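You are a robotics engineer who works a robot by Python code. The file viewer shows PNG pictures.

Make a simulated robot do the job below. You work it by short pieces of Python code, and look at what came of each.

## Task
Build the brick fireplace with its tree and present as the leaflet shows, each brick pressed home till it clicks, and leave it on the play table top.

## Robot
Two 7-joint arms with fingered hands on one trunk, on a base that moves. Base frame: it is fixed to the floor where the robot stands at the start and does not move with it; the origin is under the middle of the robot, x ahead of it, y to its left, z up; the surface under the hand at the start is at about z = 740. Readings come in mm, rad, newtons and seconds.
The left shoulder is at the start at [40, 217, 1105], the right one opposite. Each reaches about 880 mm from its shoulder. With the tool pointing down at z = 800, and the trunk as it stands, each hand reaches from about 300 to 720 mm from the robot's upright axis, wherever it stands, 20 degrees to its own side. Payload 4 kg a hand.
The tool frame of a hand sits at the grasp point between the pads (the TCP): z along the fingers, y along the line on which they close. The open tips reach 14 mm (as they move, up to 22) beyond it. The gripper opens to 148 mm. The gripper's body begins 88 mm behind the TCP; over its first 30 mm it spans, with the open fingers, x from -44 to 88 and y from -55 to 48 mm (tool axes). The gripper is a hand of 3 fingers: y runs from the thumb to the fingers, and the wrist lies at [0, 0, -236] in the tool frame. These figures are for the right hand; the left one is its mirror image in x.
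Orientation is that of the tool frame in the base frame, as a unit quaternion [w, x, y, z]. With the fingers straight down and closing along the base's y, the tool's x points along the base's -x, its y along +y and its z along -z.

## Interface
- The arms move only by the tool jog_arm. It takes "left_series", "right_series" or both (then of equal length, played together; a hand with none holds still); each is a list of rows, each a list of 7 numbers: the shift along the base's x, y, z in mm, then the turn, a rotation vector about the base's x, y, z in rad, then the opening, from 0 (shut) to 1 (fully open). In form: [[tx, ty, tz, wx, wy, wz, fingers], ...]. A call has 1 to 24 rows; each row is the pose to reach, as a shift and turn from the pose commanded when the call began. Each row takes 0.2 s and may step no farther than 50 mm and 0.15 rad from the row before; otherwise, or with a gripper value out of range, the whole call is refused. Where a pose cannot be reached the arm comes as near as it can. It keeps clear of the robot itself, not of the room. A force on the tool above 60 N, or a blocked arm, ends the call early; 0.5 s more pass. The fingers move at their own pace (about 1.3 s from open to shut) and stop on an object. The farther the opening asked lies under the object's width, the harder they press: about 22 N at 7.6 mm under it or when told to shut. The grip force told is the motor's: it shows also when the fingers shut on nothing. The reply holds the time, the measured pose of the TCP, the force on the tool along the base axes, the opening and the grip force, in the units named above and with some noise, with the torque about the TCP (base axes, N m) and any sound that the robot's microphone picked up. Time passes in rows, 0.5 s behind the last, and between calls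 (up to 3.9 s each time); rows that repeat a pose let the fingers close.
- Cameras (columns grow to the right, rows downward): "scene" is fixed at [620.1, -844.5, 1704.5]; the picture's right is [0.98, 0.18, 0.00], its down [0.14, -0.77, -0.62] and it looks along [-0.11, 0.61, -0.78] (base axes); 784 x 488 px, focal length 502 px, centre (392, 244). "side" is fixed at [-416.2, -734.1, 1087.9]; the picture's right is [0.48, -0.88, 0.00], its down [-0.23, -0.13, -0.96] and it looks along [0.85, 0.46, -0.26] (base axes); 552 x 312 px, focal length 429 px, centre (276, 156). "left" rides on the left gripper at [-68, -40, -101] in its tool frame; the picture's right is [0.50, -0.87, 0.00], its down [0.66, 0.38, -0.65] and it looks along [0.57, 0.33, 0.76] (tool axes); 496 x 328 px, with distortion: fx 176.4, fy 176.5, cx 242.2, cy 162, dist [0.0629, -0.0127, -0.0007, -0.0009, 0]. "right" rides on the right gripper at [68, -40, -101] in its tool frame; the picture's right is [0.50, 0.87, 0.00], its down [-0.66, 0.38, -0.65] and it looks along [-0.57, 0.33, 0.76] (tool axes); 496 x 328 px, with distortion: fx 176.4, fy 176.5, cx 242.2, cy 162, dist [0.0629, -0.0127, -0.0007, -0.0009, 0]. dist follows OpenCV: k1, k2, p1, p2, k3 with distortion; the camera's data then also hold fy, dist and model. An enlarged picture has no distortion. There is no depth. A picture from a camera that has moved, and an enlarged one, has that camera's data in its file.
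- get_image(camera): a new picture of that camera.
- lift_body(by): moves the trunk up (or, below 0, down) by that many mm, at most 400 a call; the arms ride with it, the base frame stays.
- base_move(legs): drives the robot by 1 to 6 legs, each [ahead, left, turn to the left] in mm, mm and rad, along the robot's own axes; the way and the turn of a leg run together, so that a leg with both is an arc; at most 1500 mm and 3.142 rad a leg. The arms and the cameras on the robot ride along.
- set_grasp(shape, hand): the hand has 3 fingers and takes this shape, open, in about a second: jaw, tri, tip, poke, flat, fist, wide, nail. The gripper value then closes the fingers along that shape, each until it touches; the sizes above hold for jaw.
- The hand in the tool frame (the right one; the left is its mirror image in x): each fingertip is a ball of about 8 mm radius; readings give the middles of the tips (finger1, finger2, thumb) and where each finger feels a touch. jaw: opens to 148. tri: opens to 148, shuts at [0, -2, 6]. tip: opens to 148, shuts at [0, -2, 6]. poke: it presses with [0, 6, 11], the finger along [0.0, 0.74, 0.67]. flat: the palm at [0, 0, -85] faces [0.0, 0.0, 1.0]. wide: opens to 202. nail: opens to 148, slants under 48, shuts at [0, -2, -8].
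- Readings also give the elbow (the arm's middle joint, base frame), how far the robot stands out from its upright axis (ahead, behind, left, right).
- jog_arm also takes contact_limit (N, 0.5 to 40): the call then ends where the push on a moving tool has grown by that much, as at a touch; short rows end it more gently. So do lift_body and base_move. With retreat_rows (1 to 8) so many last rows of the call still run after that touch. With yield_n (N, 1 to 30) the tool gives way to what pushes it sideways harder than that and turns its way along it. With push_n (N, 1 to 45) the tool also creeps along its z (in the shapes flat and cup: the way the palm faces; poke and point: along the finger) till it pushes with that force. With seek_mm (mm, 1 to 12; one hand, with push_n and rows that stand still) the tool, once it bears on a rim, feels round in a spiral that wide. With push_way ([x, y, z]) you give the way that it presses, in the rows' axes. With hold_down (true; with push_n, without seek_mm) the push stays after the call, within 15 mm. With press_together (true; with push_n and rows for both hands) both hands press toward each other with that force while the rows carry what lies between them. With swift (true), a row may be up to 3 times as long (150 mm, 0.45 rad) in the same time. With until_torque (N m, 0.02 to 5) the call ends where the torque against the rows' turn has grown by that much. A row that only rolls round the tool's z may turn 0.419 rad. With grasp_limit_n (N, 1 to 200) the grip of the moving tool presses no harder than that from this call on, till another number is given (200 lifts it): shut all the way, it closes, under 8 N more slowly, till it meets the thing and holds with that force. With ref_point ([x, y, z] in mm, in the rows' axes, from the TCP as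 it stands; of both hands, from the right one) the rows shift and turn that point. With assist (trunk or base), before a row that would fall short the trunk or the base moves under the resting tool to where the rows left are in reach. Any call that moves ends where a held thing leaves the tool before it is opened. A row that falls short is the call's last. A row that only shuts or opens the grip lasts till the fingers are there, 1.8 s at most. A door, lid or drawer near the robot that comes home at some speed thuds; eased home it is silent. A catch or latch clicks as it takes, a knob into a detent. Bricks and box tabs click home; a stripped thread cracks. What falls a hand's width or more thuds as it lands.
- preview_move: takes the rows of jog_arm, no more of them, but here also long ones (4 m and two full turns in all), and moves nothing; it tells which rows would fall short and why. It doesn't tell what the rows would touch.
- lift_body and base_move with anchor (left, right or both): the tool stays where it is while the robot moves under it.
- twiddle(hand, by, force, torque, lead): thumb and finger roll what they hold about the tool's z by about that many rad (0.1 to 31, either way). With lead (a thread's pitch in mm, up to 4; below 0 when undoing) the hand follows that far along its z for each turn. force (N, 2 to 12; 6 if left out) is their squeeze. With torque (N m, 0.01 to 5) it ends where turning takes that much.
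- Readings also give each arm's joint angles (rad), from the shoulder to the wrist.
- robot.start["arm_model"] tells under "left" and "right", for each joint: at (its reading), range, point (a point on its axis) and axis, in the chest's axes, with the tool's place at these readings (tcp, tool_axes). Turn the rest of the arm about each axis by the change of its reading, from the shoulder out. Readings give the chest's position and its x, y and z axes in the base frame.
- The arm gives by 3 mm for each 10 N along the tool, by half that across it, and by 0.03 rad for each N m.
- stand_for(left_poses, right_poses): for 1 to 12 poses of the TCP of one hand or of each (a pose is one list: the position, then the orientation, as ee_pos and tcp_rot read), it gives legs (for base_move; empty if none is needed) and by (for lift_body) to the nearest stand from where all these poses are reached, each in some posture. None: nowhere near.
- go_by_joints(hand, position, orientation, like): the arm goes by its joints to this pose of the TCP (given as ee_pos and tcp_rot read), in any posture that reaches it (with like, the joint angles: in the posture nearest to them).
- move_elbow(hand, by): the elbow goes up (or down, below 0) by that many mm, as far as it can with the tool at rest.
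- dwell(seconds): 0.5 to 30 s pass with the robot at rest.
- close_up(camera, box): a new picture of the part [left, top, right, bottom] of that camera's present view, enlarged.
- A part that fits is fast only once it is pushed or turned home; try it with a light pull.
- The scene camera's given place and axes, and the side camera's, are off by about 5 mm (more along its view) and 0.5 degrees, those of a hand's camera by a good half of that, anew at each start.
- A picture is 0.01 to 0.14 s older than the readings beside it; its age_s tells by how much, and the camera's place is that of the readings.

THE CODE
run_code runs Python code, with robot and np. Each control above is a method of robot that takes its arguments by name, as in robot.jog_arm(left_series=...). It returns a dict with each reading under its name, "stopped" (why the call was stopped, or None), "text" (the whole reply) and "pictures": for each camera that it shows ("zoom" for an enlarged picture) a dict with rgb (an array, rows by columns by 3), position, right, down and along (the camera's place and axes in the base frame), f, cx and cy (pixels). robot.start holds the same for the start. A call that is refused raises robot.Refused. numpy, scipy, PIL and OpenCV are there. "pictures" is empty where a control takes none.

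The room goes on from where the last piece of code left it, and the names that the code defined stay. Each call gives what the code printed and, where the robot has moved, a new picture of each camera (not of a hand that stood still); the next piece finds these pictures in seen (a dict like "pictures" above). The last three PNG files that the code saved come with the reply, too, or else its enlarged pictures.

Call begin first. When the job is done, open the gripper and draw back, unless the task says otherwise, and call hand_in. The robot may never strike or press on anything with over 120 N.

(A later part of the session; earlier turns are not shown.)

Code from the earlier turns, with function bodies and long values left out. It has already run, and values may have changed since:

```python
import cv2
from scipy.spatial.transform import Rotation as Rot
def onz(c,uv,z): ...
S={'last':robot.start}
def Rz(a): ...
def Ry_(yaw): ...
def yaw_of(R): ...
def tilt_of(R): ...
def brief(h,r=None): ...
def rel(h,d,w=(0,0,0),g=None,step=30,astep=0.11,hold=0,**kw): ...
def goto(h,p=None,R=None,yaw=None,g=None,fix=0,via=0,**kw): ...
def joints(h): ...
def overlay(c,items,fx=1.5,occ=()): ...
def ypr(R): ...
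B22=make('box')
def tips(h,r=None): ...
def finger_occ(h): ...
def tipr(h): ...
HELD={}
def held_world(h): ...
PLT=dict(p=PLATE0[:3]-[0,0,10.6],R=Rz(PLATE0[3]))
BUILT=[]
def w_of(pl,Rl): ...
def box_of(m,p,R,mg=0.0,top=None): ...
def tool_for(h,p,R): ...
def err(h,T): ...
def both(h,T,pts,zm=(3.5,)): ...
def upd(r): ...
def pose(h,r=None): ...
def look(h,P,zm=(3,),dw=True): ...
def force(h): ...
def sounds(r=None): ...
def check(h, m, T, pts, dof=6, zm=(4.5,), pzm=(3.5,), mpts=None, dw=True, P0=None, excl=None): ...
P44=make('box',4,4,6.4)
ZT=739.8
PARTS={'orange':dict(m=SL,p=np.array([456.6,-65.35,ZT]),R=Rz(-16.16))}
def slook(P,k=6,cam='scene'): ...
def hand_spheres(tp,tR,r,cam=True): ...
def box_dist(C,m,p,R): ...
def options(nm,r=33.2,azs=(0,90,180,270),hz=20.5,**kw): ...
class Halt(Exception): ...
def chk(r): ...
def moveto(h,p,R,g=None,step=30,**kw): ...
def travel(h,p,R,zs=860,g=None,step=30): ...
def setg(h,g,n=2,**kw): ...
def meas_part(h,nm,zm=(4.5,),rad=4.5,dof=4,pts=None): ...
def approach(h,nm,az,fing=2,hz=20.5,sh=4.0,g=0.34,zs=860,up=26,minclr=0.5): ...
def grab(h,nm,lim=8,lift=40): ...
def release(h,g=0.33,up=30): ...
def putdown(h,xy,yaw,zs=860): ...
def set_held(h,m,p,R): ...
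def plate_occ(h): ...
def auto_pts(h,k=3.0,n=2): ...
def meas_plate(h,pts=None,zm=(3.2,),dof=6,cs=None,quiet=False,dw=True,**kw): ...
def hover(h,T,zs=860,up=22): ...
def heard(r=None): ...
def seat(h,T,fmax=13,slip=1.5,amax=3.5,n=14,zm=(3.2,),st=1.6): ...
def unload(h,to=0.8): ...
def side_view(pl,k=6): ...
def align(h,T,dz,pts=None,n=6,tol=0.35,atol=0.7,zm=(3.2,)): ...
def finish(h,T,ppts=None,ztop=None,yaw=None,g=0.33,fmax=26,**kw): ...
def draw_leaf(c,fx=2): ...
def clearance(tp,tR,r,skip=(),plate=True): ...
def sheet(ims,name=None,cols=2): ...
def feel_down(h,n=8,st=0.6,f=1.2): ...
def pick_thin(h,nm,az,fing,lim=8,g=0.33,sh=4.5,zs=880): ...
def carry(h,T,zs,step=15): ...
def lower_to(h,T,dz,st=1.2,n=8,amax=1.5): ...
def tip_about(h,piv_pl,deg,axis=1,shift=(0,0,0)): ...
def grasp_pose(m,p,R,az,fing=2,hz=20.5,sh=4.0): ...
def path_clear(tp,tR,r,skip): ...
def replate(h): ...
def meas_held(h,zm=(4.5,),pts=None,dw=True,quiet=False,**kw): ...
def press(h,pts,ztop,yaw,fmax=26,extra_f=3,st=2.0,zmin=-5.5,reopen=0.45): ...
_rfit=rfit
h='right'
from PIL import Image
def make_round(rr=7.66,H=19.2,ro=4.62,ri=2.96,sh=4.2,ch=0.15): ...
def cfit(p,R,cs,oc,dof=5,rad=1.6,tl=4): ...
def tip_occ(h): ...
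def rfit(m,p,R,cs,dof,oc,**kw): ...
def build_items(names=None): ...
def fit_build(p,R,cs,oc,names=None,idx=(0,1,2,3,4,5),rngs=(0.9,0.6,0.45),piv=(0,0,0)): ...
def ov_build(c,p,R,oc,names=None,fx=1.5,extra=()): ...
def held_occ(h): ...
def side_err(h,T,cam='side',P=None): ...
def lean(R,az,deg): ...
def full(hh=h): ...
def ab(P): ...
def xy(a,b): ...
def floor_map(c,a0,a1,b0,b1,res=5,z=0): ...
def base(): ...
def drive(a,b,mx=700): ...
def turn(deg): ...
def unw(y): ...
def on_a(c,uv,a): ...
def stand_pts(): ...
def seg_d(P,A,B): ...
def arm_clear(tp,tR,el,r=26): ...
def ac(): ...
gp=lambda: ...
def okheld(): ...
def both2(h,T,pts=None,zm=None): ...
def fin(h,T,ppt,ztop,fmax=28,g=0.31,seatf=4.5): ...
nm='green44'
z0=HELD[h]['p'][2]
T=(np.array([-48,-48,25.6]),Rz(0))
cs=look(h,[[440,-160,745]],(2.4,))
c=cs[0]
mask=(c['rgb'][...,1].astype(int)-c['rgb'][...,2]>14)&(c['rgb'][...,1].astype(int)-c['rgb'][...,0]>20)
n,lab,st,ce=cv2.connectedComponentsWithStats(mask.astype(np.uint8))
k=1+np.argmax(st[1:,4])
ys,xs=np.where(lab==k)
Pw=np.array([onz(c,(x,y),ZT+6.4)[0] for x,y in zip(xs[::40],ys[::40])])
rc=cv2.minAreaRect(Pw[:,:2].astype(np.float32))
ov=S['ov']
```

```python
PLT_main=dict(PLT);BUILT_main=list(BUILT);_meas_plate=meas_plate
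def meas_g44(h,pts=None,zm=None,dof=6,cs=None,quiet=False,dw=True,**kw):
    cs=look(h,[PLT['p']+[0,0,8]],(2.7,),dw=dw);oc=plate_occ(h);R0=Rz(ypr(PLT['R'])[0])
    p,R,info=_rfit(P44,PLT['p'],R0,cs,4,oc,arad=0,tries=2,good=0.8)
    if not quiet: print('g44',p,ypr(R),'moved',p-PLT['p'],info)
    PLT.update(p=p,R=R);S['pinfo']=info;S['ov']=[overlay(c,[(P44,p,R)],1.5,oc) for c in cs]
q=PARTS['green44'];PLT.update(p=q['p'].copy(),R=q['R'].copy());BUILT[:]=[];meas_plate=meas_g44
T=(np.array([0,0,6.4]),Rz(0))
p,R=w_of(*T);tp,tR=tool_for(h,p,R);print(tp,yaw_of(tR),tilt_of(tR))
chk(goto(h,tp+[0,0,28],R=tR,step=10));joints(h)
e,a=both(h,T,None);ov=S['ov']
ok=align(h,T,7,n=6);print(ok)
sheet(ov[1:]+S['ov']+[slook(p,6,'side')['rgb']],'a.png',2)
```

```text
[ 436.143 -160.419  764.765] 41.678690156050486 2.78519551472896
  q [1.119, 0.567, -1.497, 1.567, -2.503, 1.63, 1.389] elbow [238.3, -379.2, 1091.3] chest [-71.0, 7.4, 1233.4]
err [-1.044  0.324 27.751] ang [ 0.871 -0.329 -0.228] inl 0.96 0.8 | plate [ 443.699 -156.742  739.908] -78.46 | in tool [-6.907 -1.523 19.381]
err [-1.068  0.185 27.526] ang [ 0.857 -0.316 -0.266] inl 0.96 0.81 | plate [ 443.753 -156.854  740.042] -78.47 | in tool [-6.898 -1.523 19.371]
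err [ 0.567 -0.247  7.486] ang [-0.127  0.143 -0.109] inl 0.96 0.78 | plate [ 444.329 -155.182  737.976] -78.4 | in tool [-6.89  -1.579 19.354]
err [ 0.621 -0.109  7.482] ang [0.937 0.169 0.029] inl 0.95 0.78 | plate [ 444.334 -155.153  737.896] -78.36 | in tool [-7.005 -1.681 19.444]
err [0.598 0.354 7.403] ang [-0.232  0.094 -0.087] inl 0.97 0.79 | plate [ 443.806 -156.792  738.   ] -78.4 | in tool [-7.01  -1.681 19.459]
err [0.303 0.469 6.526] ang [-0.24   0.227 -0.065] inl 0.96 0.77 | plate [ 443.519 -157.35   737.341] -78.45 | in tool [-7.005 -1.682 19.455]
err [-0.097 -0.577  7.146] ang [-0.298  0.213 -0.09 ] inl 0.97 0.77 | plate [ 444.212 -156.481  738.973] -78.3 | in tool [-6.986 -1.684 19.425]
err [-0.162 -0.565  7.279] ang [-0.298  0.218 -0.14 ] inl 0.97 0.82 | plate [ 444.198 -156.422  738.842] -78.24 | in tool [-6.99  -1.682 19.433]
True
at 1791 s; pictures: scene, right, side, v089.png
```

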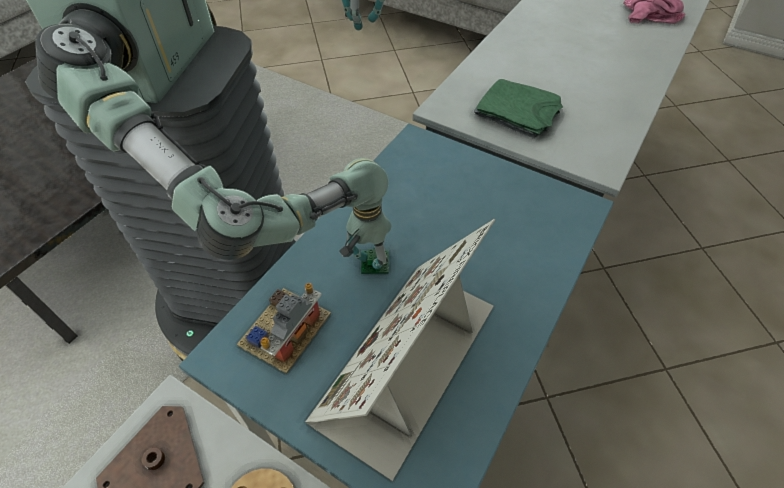

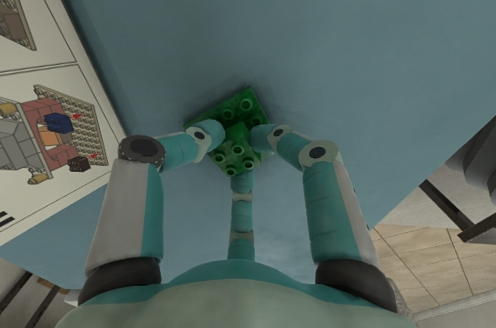

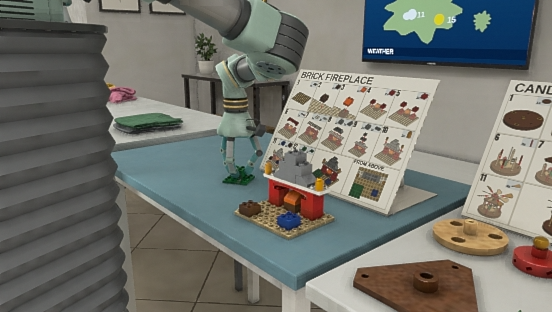

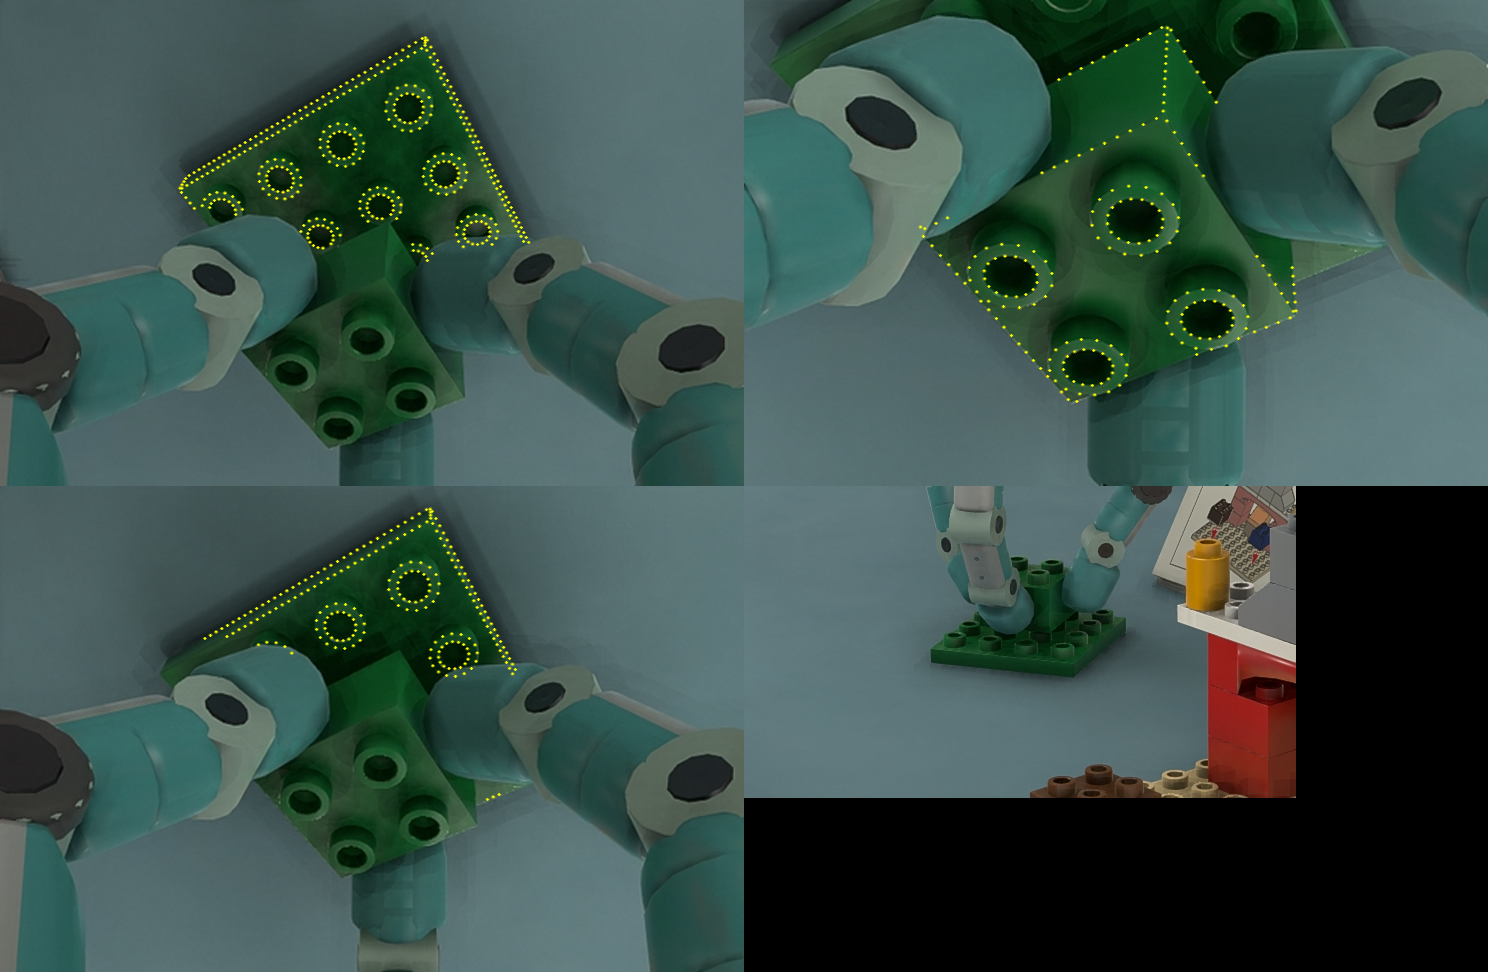

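```python
def meas_g44(h,pts=None,zm=None,dof=6,cs=None,quiet=False,dw=True,**kw):
    cs=look(h,[PLT['p']+PLT['R']@np.array(v) for v in ([22,-14,8],[26,14,6],[-20,-26,6])],(5,),dw=dw);oc=finger_occ(h)+held_occ(h);R0=Rz(ypr(PLT['R'])[0])
    p,R,info=_rfit(P44,PLT['p'],R0,cs,4,oc,arad=0,tries=2,good=0.8)
    if not quiet: print('g44',p,ypr(R),'moved',p-PLT['p'],info)
    PLT.update(p=p,R=R);S['pinfo']=info;S['ov']=[overlay(c,[(P44,p,R)],1.2,oc) for c in cs]
meas_plate=meas_g44
e,a=both(h,T,None);e,a=both(h,T,None);ov=S['ov'][1:]
cl,e,a=seat(h,T,fmax=2.0,st=1.0,amax=3)
sheet(ov+[slook(PLT['p'],6,'side')['rgb']],'a.png',2)
```

```text
err [-0.387 -0.379  6.458] ang [-0.297  0.22  -0.067] inl 0.97 0.91 | plate [ 444.075 -156.685  739.663] -78.32 | in tool [-6.989 -1.681 19.432]
err [-0.374 -0.388  6.379] ang [-0.306  0.222 -0.06 ] inl 0.97 0.92 | plate [ 444.072 -156.676  739.744] -78.32 | in tool [-6.986 -1.682 19.427]
 e [-0.61  0.59  4.83] a [-0.2  0.2 -0.1] F [ 0.3  0.  -0.1] slip [-0.  0.  0.] 0.97 0.92  
 e [ 0.07 -0.32  3.63] a [-0.1  0.2  0. ] F [ 0.2 -0.   0. ] slip [-0.  -0.1 -0.1] 0.95 0.92  
 e [-0.56  0.15  2.73] a [-0.2  0.3  0.2] F [-0.5 -0.9  2.5] slip [ 0.  -0.1 -0.3] 0.96 0.81
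at 1795 s; pictures: scene, right, side, v090.png
```

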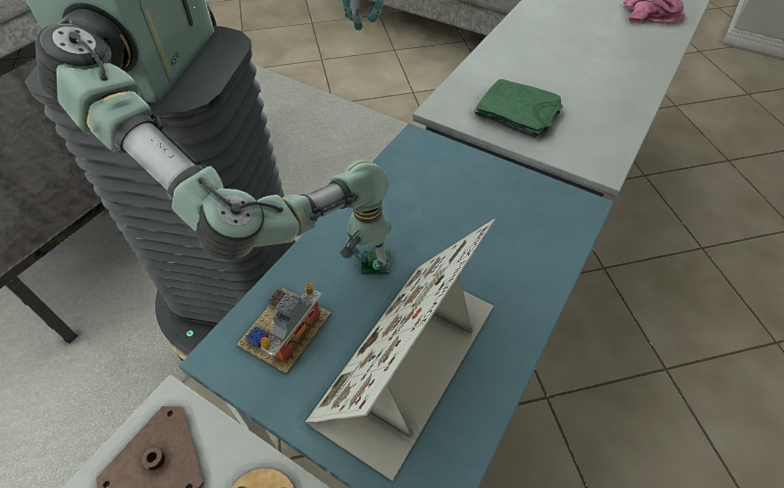

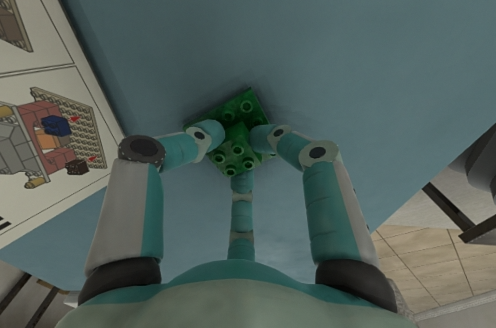

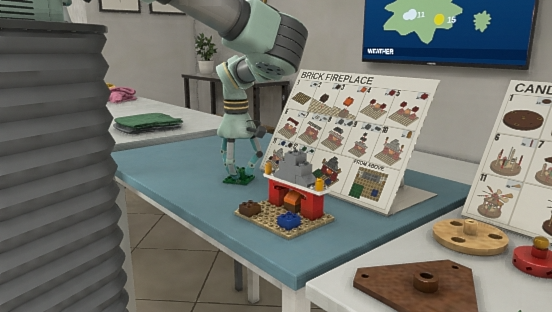

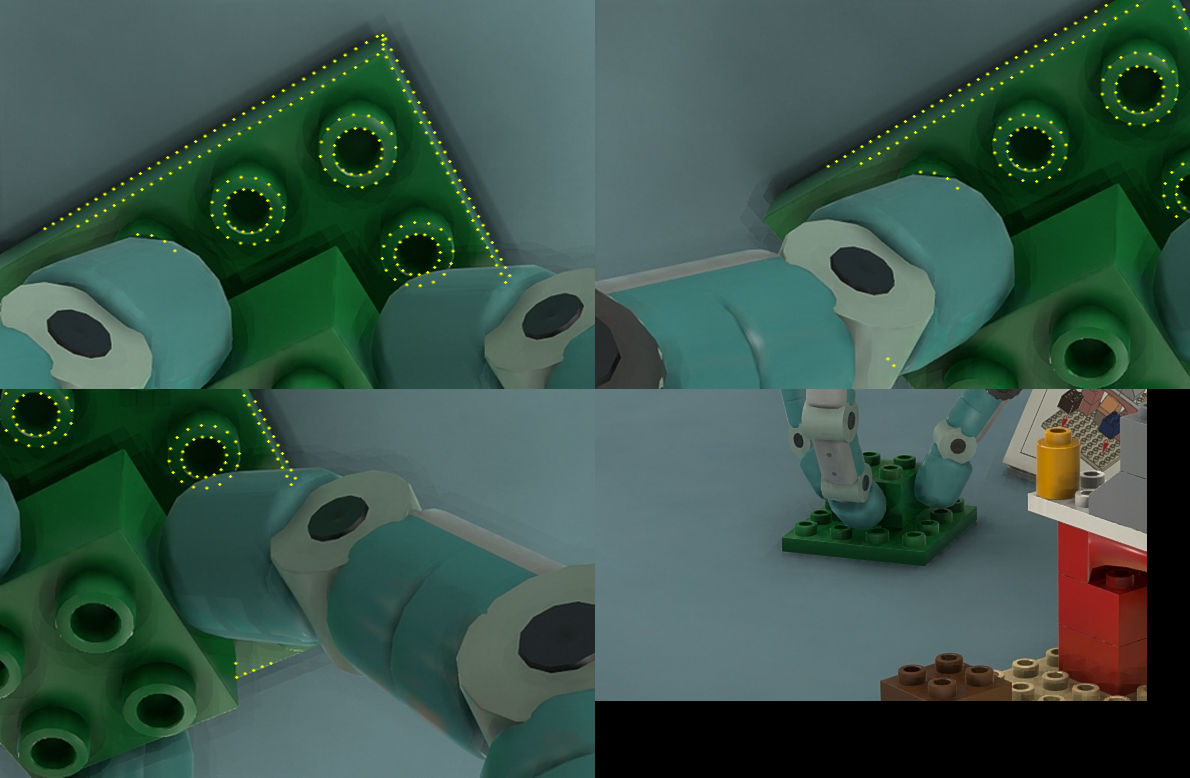

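```python
cl,e,a=seat(h,T,fmax=9.5,st=1.3,amax=3,slip=2.0);brief(h)
unload(h);meas_held(h);meas_plate(h);e0,a0=err(h,T);print(e0,a0)
chk(rel(h,[0,0,7],step=1.5));upd(robot.dwell(seconds=1.0));brief(h)
meas_held(h);ov=S['ov'];pH,RH=held_world(h)
PLT['p']=pH-RH@(T[0]+e0);meas_plate(h);e,a=err(h,T);print(e,a)
sheet(ov+S['ov'][:1]+[slook(PLT['p'],6,'side')['rgb']],'a.png',2)
```

```text
e [-0.34  0.18  2.87] a [-0.3  0.3 -0. ] F [-1.  -0.9  4. ] slip [ 0.  -0.  -0.2] 0.96 0.86  
 e [-0.35  0.16  2.69] a [-0.5  0.1 -0. ] F [-0.7 -1.4  6. ] slip [ 0.1  0.  -0.4] 0.96 0.89  
 e [-0.3   0.17  2.56] a [-0.8  0.2 -0. ] F [-1.3 -1.1  8.2] slip [ 0.1  0.1 -0.6] 0.95 0.9  
 e [-0.39  0.19  1.54] a [-1.1  0.3  0.1] F [-1.7 -1.4  8.5] slip [ 0.2  0.1 -0.6] 0.94 0.88  
 e [-0.34  0.18  0.91] a [-1.   0.4 -0. ] F [-2.1 -1.4  9.2] slip [ 0.2  0.2 -0.6] 0.94 0.92  
 e [-0.19  0.14  0.93] a [-1.  0.  0.] F [-2.9 -2.1 12.5] slip [ 0.3  0.5 -0.8] 0.97 0.94  
right p=[ 437.8 -160.1  763.3] yaw=41.73 tilt=1.18 F=[-2.3, -1.8, 11.9] T=[-0.03, -0.05, -0.02] w=30.2 gf=11.5 stop=None | right_touch: [[7.9, 5.9, 5.1], [-19.8, 8.6, 5.7], [-1.3, -18.9, 6.8]]
unloaded [-0.22 -0.49  0.41]
held in tool [-7.058 -1.765 19.152] moved [-0.382 -0.483  0.813] turned [ 0.277 -0.128  0.619] world [ 444.483 -157.84   746.915] [-78.856   0.938   0.177] {'inl': 0.96, 'mad': 0.032, 'n': 211}
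g44 [ 444.397 -158.165  739.784] [-78.901   0.      0.   ] moved [ 0.679 -1.171  0.4  ] {'inl': 0.89, 'mad': 0.061, 'n': 386}
[-0.303  0.148  0.732] [-0.953  0.007  0.047]
right p=[ 438.9 -160.8  771.2] yaw=41.94 tilt=0.87 F=[-0.1, 0.4, -0.6] T=[0.03, 0.01, -0.02] w=28.9 gf=7.5 stop=None | right_touch: [[7.2, 5.0, 4.6], [-19.1, 8.5, 5.2], [-2.8, -18.8, 5.5]]
held in tool [-7.015 -1.797 19.462] moved [ 0.044 -0.031  0.31 ] turned [-0.829 -0.131 -0.264] world [ 445.22  -156.268  752.406] [-78.575   1.423  -0.529] {'inl': 0.96, 'mad': 0.029, 'n': 211}
g44 [ 445.124 -156.771  745.351] [-78.714   0.      0.   ] moved [ 0.166 -0.242  0.076] {'inl': 0.89, 'mad': 0.066, 'n': 383}
[-0.47   0.203  0.656] [-1.289  0.799  0.134]
at 1808 s; pictures: scene, right, side, v091.png
```

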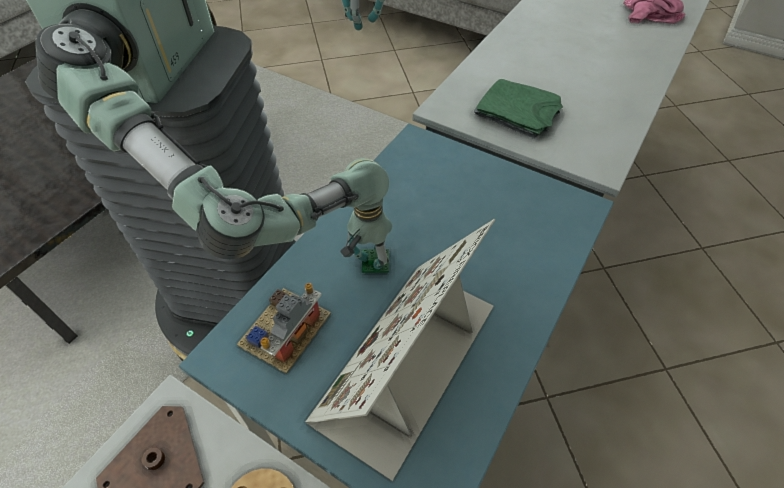

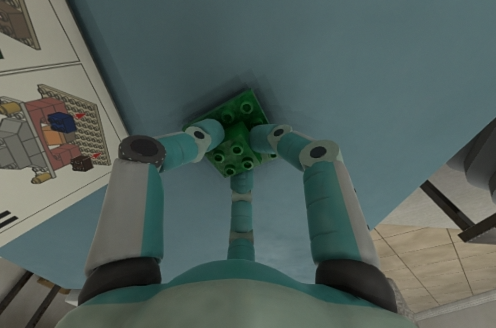

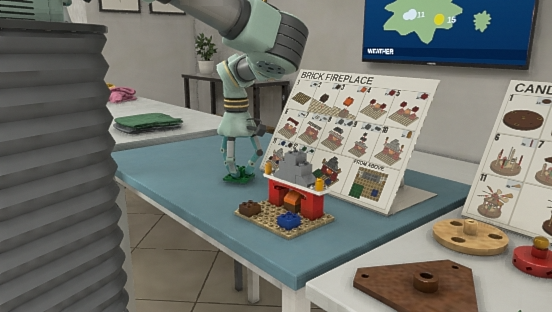

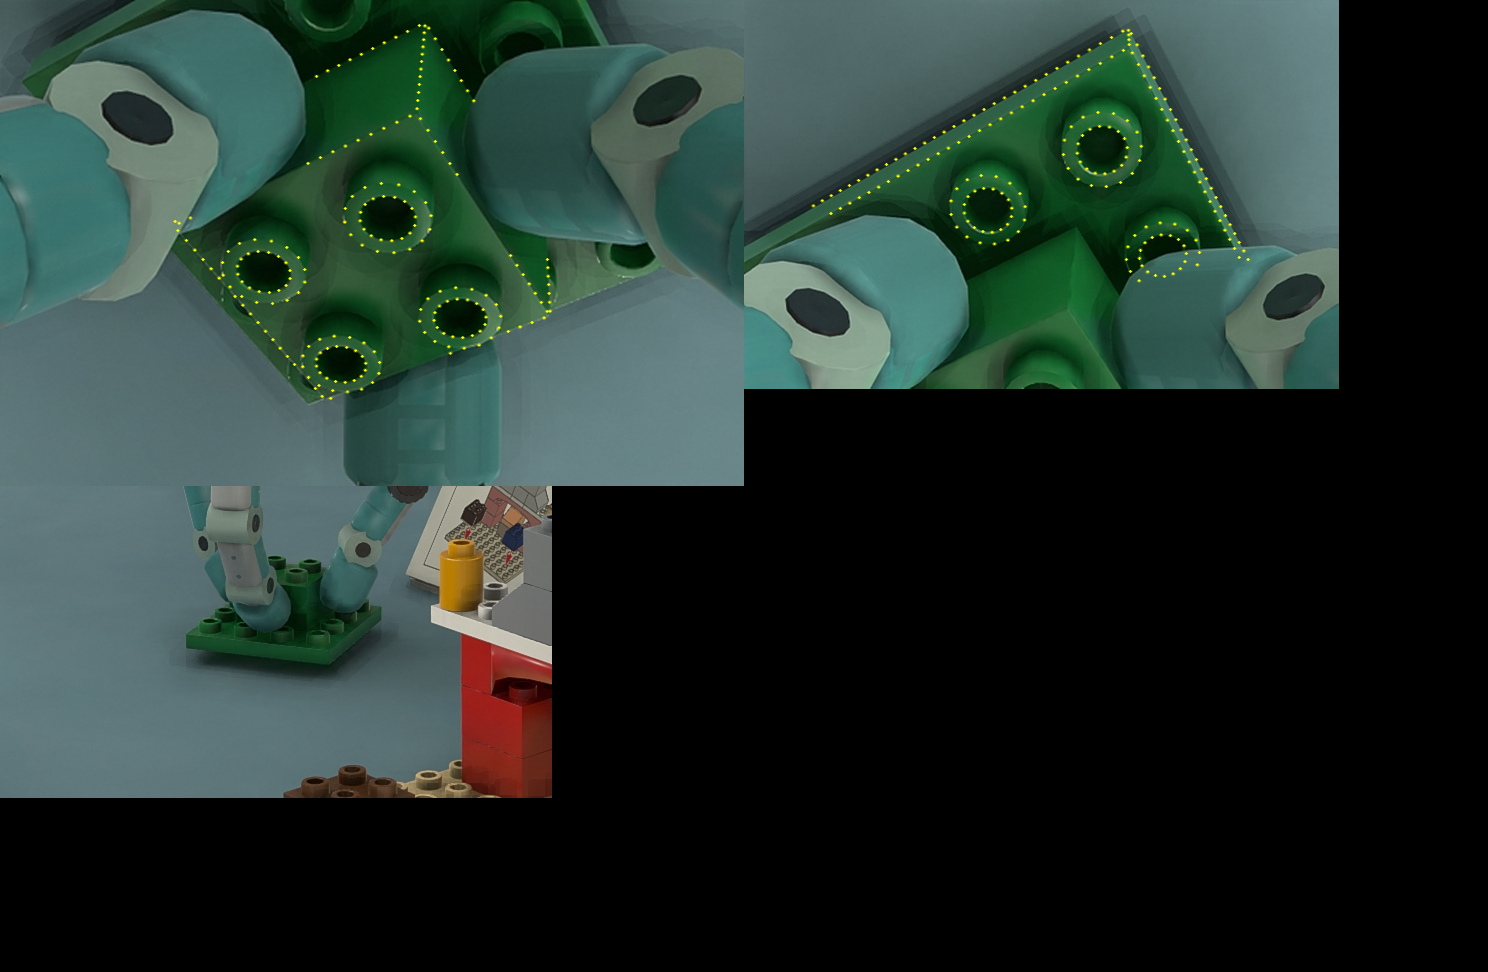

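```python
meas_plate=_meas_plate;PLT.update(PLT_main);BUILT[:]=BUILT_main;PARTS.pop('green44',None)
_plate_occ=plate_occ;HANG=[True]
def g44_pose(h):
    p,R=held_world(h);R2=R@Rot.from_rotvec(np.radians([1.0,-0.1,0])).as_matrix();return p-R2@[-0.2,0.12,7.1],R2
def plate_occ(h):
    oc=_plate_occ(h)
    if HANG[0] and h in HELD: oc=oc+[box_of(P44,*g44_pose(h),1.5)]
    return oc
T=(np.array([-48.2,-47.88,32.7]),Rot.from_rotvec(np.radians([-1.0,0.1,0])).as_matrix())
chk(rel(h,[0,0,ZT+52-held_world(h)[0][2]],step=4))
for pl in ([-190,-52,52],[-48,-48,52]):
    tp,tR=tool_for(h,*w_of(np.array(pl,float),T[1]));p0,R0=pose(h)
    print('path',min(clearance(p0+(tp-p0)*s,Rot.from_rotvec(Rot.from_matrix(tR@R0.T).as_rotvec()*s).as_matrix()@R0,28) for s in np.linspace(0,1,12)))
    chk(goto(h,tp,R=tR,step=8,astep=0.05));meas_held(h)
ov=S['ov'];replate(h);ov+=S['ov'];e,a=both(h,T,None,(3.2,))
cs=look(h,[g44_pose(h)[0]+[0,0,6]],(2.7,),dw=False)
sheet(ov[1:]+S['ov'][1:2]+[overlay(cs[0],[(P44,*g44_pose(h))],1.5,finger_occ(h)+held_occ(h)),side_view(T[0])],'a.png',2)
```

```text
path [(68.2, 'candle_a'), (74.2, 'white24a')]
held in tool [-7.001 -1.847 19.433] moved [ 0.014 -0.05  -0.029] turned [-0.096  0.08  -0.021] world [ 303.719 -169.611  794.198] [-108.724    0.712   -0.39 ] {'inl': 0.94, 'mad': 0.04, 'n': 208}
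path [(27.0, 'brown2'), (33.4, 'grey24')]
held in tool [-6.939 -1.699 19.342] moved [ 0.062  0.148 -0.091] turned [ 0.349 -0.009 -0.355] world [ 261.517 -304.449  792.993] [-108.365    0.689    0.001] {'inl': 0.94, 'mad': 0.034, 'n': 216}
replate [(0.85, 0, 0), (0.71, 1, 0), (0.65, -1, 0)] [ 291.694 -364.331  740.498] [-108.809   -0.046    0.129]
err [ 1.193  0.12  19.908] ang [ 0.266 -0.241  0.444] inl 0.93 0.91 | plate [ 291.629 -364.267  740.447] -108.82 | in tool [-6.952 -1.728 19.34 ]
at 1821 s; pictures: scene, right, side, v092.png
```

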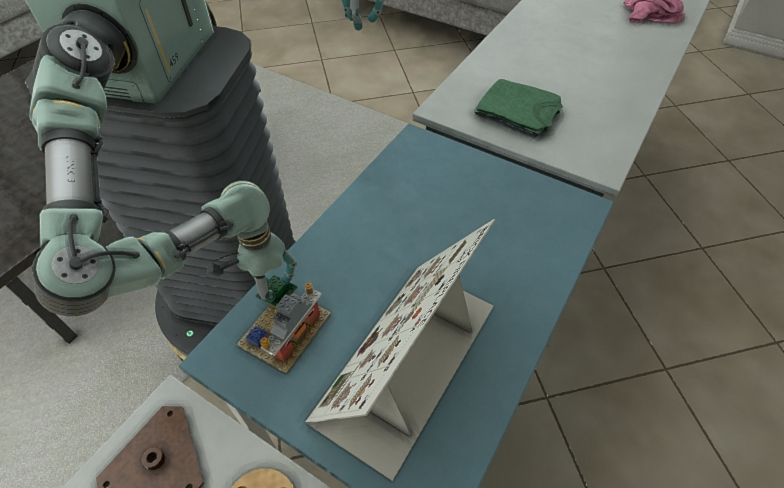

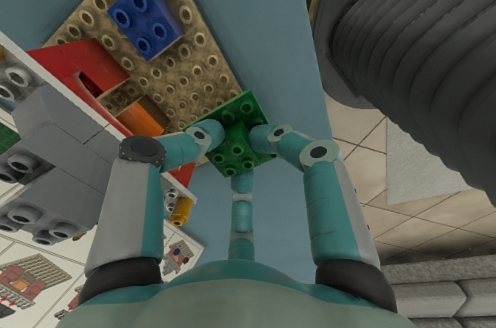

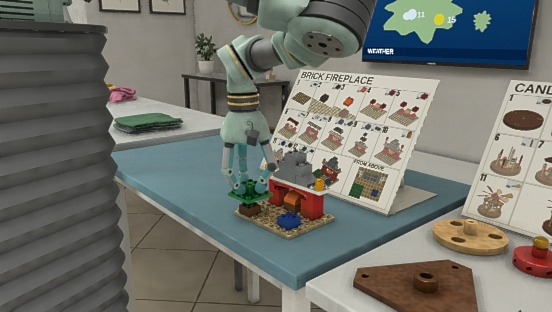

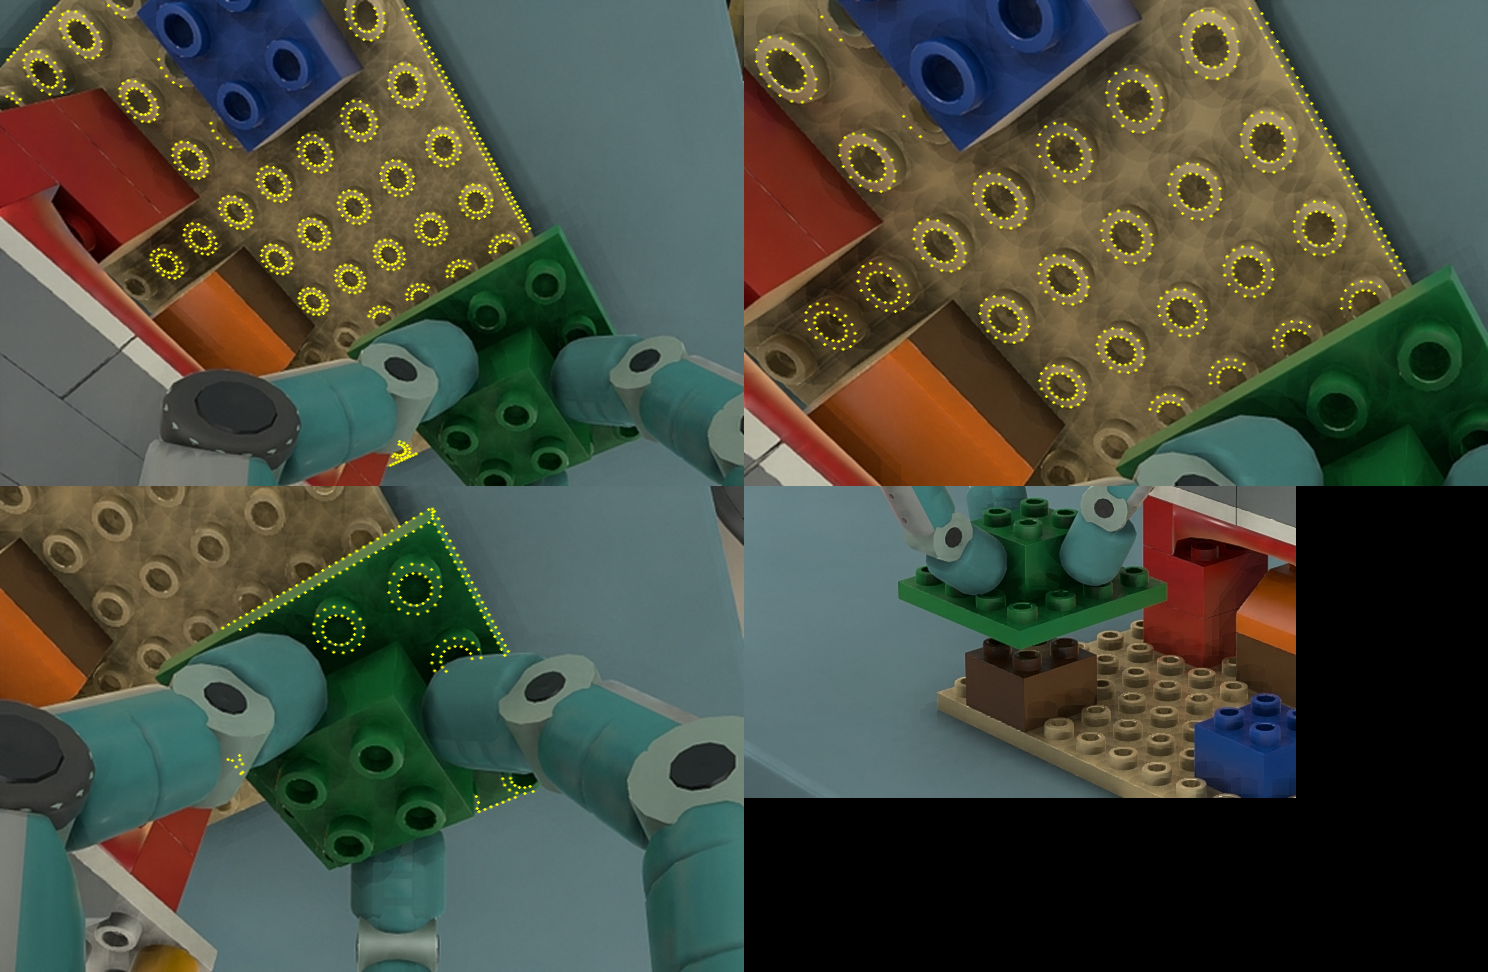

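```python
ok=align(h,T,7,n=6);print(ok)
cl,e,a=seat(h,T,fmax=5.5,st=1.2,amax=3);brief(h)
sheet(S['ov'][:1]+[side_view(T[0]-[0,0,8])],'a.png',2)
```

```text
err [ 1.231  0.098 19.877] ang [ 0.271 -0.221  0.458] inl 0.92 0.91 | plate [ 291.628 -364.34   740.466] -108.82 | in tool [-6.95  -1.726 19.337]
err [-1.65  -0.612  6.595] ang [ 0.255 -0.294  0.446] inl 0.95 0.92 | plate [ 293.143 -364.628  739.385] -108.74 | in tool [-6.98  -1.714 19.38 ]
err [-0.243 -0.338  6.491] ang [ 0.213 -0.256  0.422] inl 0.95 0.93 | plate [ 291.55  -364.007  741.091] -108.7 | in tool [-6.984 -1.71  19.381]
err [-0.305 -0.345  6.425] ang [ 0.267 -0.253  0.438] inl 0.94 0.92 | plate [ 291.593 -363.945  741.122] -108.7 | in tool [-6.978 -1.712 19.378]
err [-0.304 -0.354  6.447] ang [ 0.257 -0.267  0.446] inl 0.94 0.92 | plate [ 291.606 -363.945  741.087] -108.7 | in tool [-6.98  -1.711 19.379]
err [-0.066 -0.077  6.508] ang [ 0.103 -0.586 -0.244] inl 0.94 0.92 | plate [ 291.61  -363.948  741.092] -108.69 | in tool [-7.086 -2.07  19.313]
True
 e [-0.12  0.47  5.31] a [ 0.1 -0.5 -0.3] F [ 0.2 -0.2 -0.1] slip [0. 0. 0.] 0.95 0.92  
 e [-0.15 -0.12  4.45] a [ 1.  -0.   0.2] F [-0.2 -0.  -0.1] slip [-0.1  0.  -0.3] 0.95 0.92  
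 e [-0.17 -0.03  3.71] a [ 1.1  0.  -0. ] F [0.9 0.1 1.7] slip [-0.2  0.1 -0.5] 0.96 0.91  
 e [-0.12 -0.01  3.52] a [ 0.2 -0.1  0.1] F [-0.8 -0.4  4.5] slip [-0.1  0.3 -0.7] 0.96 0.92  
 e [-0.06 -0.03  3.55] a [ 0.4 -0.  -0.1] F [0.  0.2 5.3] slip [-0.2  0.3 -0.9] 0.96 0.92  
 e [-0.14  0.08  2.21] a [ 0.2 -0.1  0. ] F [-1. -2.  8.] slip [-0.1  0.2 -1. ] 0.96 0.93  
right p=[ 254.2 -301.9  791.9] yaw=11.71 tilt=1.97 F=[-0.5, -1.7, 8.4] T=[-0.06, -0.03, -0.04] w=30.0 gf=10.8 stop=None | right_touch: [[7.1, 5.4, 5.0], [-18.8, 8.9, 5.7], [-2.4, -19.4, 5.7]]
at 1834 s; pictures: scene, right, side, v093.png
```

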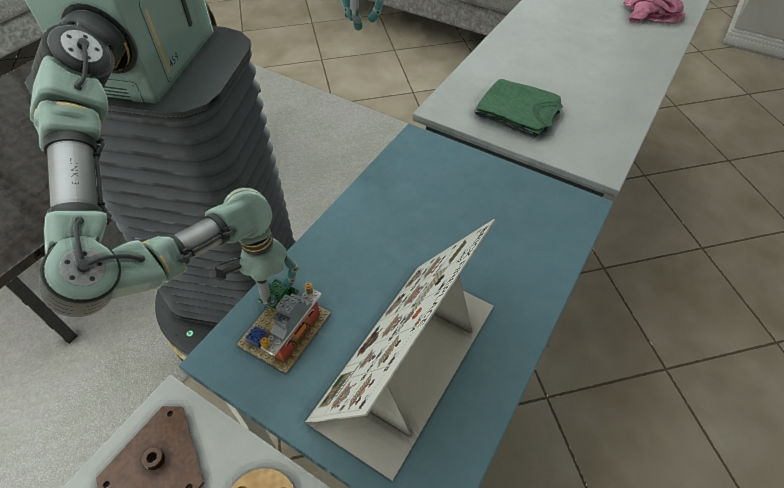

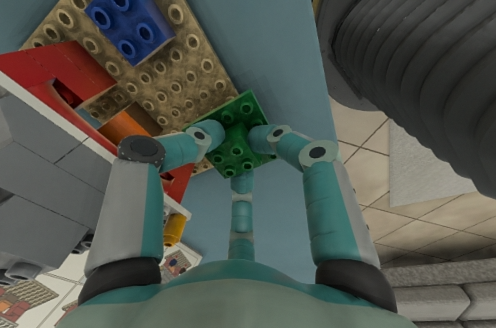

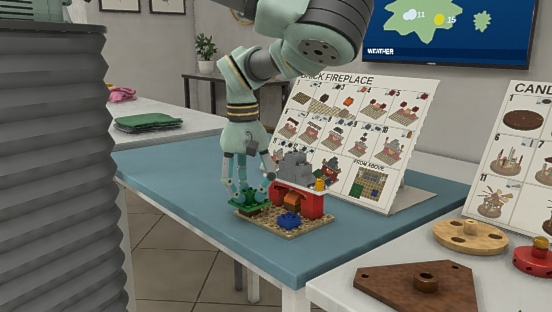

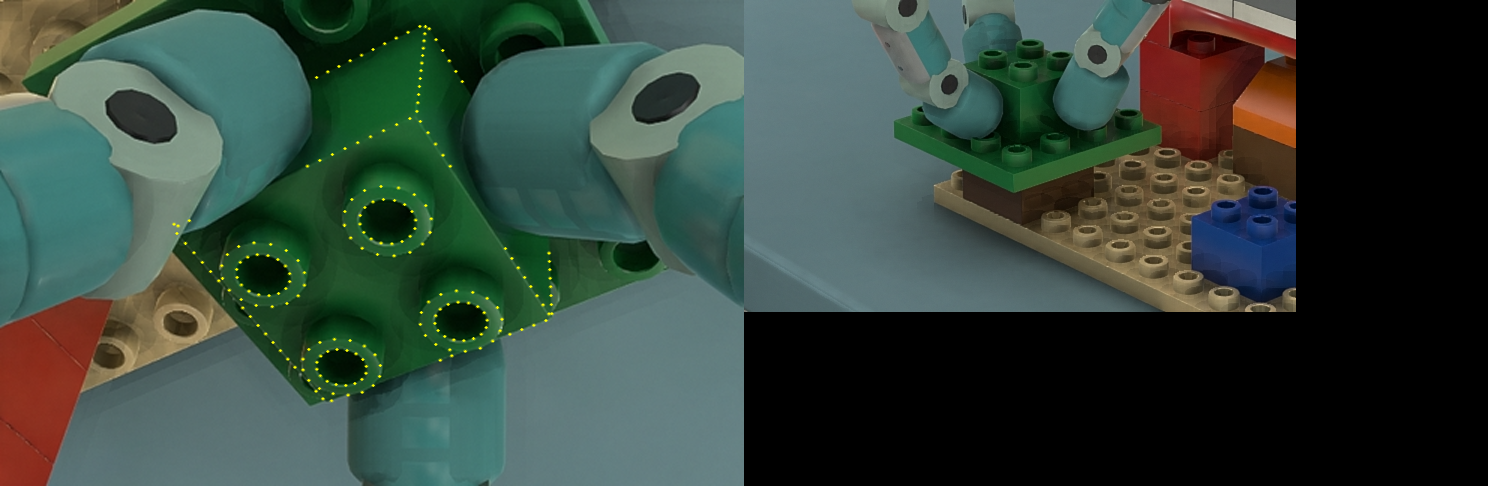

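```python
cl,e,a=seat(h,T,fmax=15,st=1.3,amax=2.5,slip=1.6);brief(h)
unload(h);yw=yaw_of(pose(h)[1]);release(h,0.31,30);HANG[0]=False
T44=(np.array([-48,-48,25.6]),np.eye(3));T22=(np.array([-48,-48,32.0]),np.eye(3))
def chk2(dz=0):
    BUILT.append((B22,T22[0]+[0,0,dz],T22[1],'t22'))
    try: r1=check(h,P44,T44,None,zm=(2.8,))
    finally: BUILT.pop()
    ov=S['ov'][:1];BUILT.append((P44,T44[0],T44[1],'t44'))
    try: r2=check(h,B22,T22,None,dw=False)
    finally: BUILT.pop()
    return ov+S['ov'][:1]
ov=chk2(1)
sheet(ov+[side_view(T44[0])],'a.png',3)
```

```text
e [-0.11 -0.01  1.84] a [ 0.7 -0.2 -0. ] F [-0.4 -1.4  7.3] slip [-0.1 -0.3 -0.1] 0.95 0.92  
 e [-0.05  0.05  0.67] a [ 0.8  0.  -0.1] F [-0.9 -0.6  7.6] slip [-0.1 -0.3 -0.3] 0.96 0.9  
 e [-0.11  0.09  0.18] a [ 0.7 -0.2 -0.1] F [-0.5 -0.4  9.5] slip [-0.1 -0.2 -0.3] 0.94 0.91 click 
right p=[ 255.5 -302.6  790.2] yaw=11.71 tilt=1.97 F=[-1.2, 0.1, 10.1] T=[-0.07, -0.01, 0.02] w=31.0 gf=11.2 stop=None | right_touch: [[7.8, 3.7, 5.9], [-18.9, 9.1, 4.4], [-1.8, -18.9, 5.2]]
unloaded [ 0.88 -0.86  1.41]
released 47.4 [ 0.06 -0.22  1.34] [None, [-26.4, 16.0, 14.7], None]
placed err [-0.044 -0.001  0.173] ang [ 0.017 -0.62  -0.062] inl 0.91 0.94 | plate [ 290.778 -365.74   738.995] -107.63
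placed err [-0.312  0.129  1.084] ang [-0.087 -1.004 -0.104] inl 0.95 0.93 | plate [ 290.82  -365.758  738.943] -107.63
at 1842 s; pictures: scene, right, side, v094.png
```

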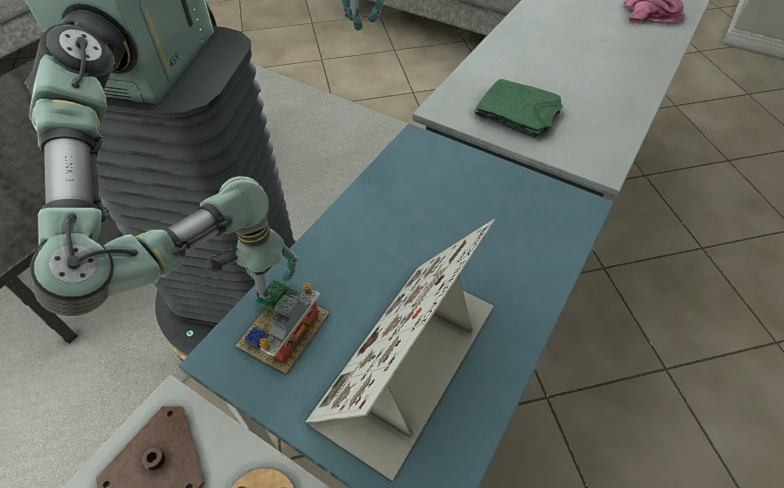

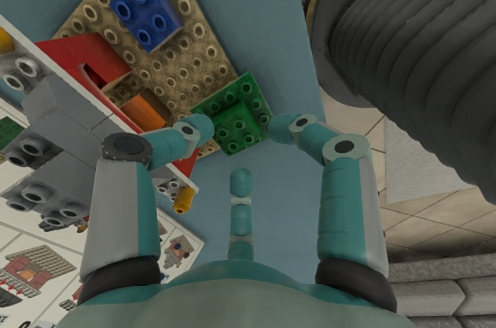

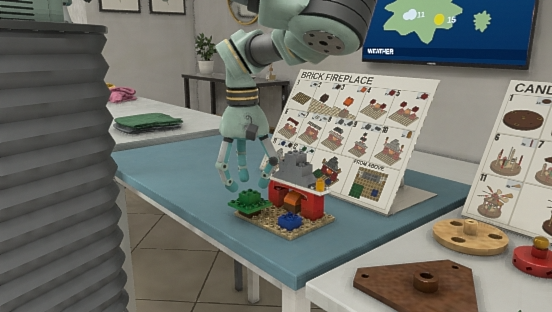

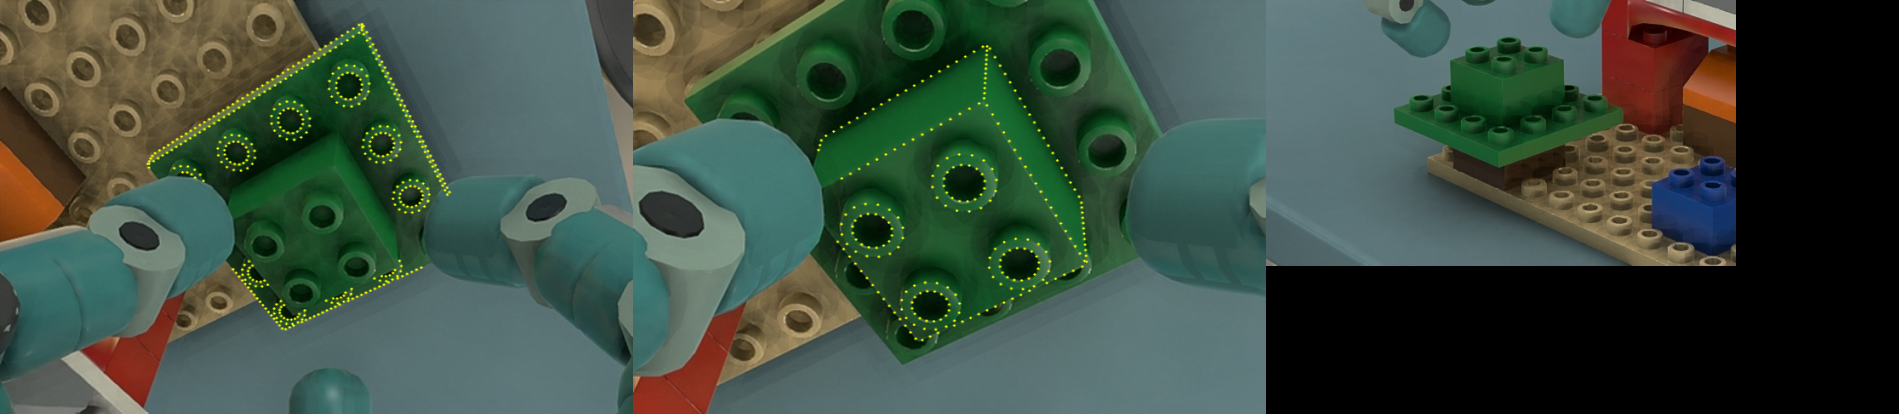

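```python
BUILT.append((P44,T44[0],T44[1],'green44'));BUILT.append((B22,T22[0],T22[1],'green22'))
n=press(h,[(-48,-48)],32+23.4,11,fmax=28,reopen=0.4,st=1.6)
BUILT.pop();BUILT.pop();ov=chk2(0)
BUILT.append((P44,T44[0],T44[1],'green44'));BUILT.append((B22,T22[0],T22[1],'green22'))
sheet(ov+[side_view(T44[0])],'a.png',3)
```

```text
press (-48, -48) -0.1 1.5 4.2 7.2 12.1 15.4 19.2 click 20.8 25.1 lat [-4.9 -2.4] z 0.1 w 0.1
placed err [ 0.085 -0.056  0.381] ang [-0.06  -0.71  -0.057] inl 0.9 0.93 | plate [ 289.058 -366.388  740.188] -107.75
placed err [-0.139  0.118  0.545] ang [ 0.331 -0.256 -0.146] inl 0.96 0.94 | plate [ 289.066 -366.383  740.148] -107.76
at 1863 s; pictures: scene, right, side, v095.png
```

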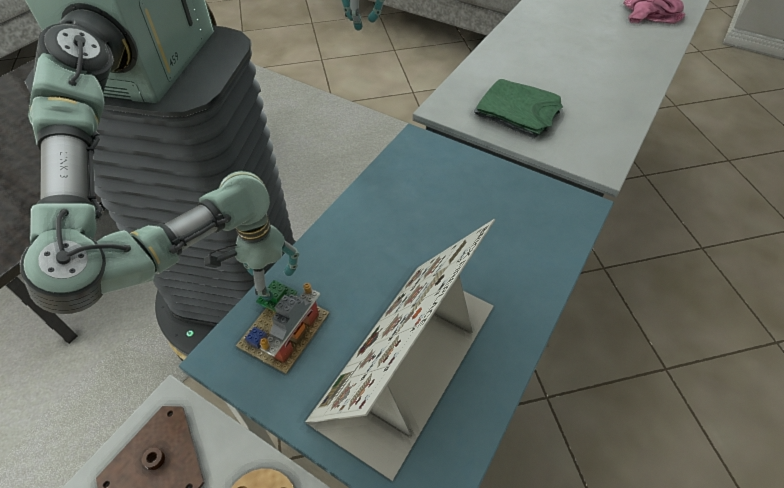

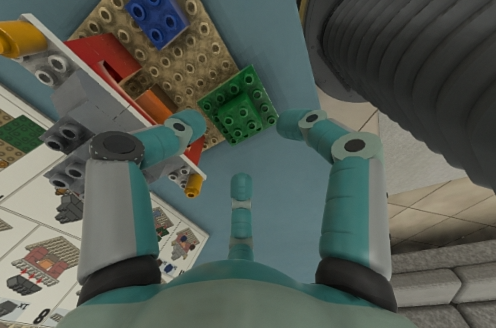

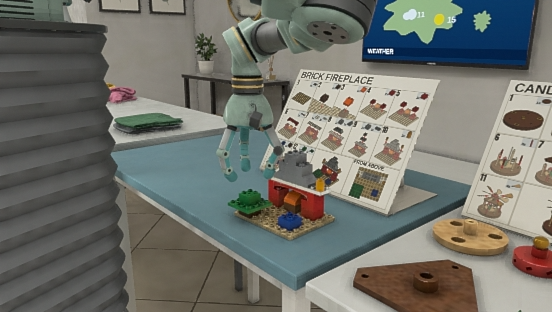

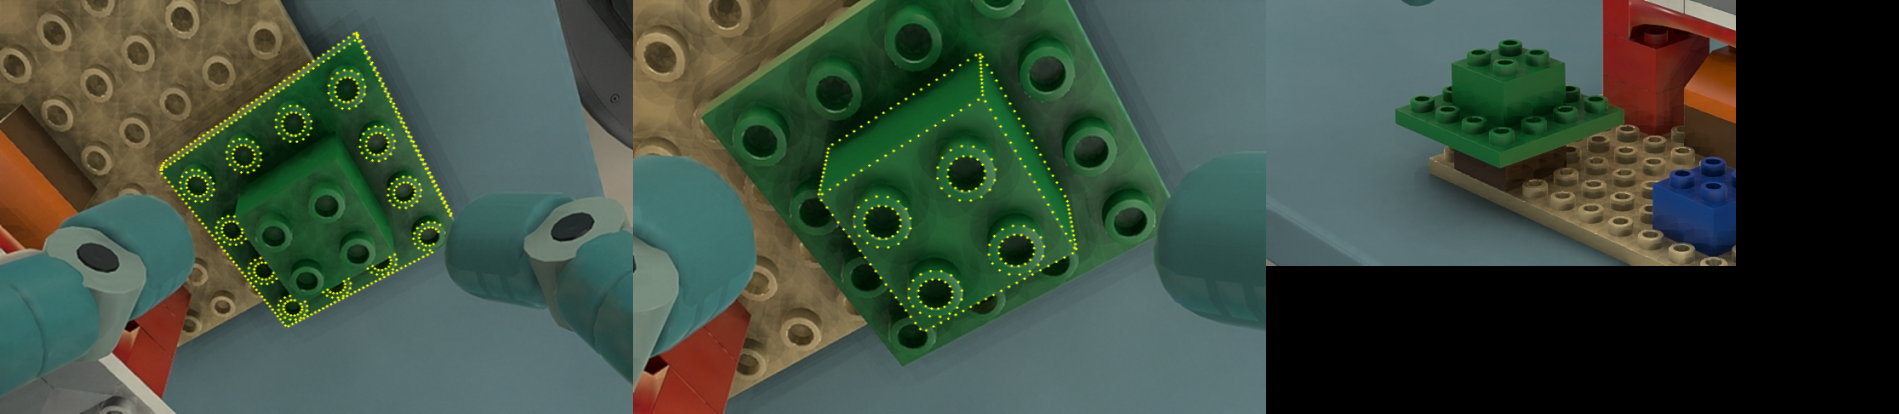

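```python
chk(rel(h,-PLT['R'][:,1]*25+[0,0,25],step=8));chk(rel(h,[0,0,60],step=15))
setg(h,1.0,3)
P=w_of([-10,-75,190],np.eye(3))[0];moveto(h,P,Ry_(-45+0),step=15);joints(h)
replate(h)
cs=look(h,[w_of([0,0,50],np.eye(3))[0]],(2.0,))
a=slook(w_of([0,0,60],np.eye(3))[0],3.6,'side');b=slook(w_of([0,0,60],np.eye(3))[0],5,'scene')
sheet([cv2.resize(cs[0]['rgb'],None,fx=1.8,fy=1.8,interpolation=cv2.INTER_CUBIC),cv2.resize(a['rgb'],None,fx=1.7,fy=1.7,interpolation=cv2.INTER_CUBIC),b['rgb'],np.array(Image.open('leaflet_full.png').convert('RGB'))[840:1195,730:1710]],cols=2)
```

```text
q [0.911, 1.353, -1.098, 2.435, -2.407, 1.888, 2.806] elbow [40.4, -560.0, 1179.4] chest [-72.7, 7.1, 1233.4]
replate [(0.56, 0, 0), (0.41, 0, -1), (0.37, -1, 0)] [ 290.   -366.45  737.54] [-107.638    0.065   -0.039]
at 1871 s; pictures: scene, right, side, v096.png
```

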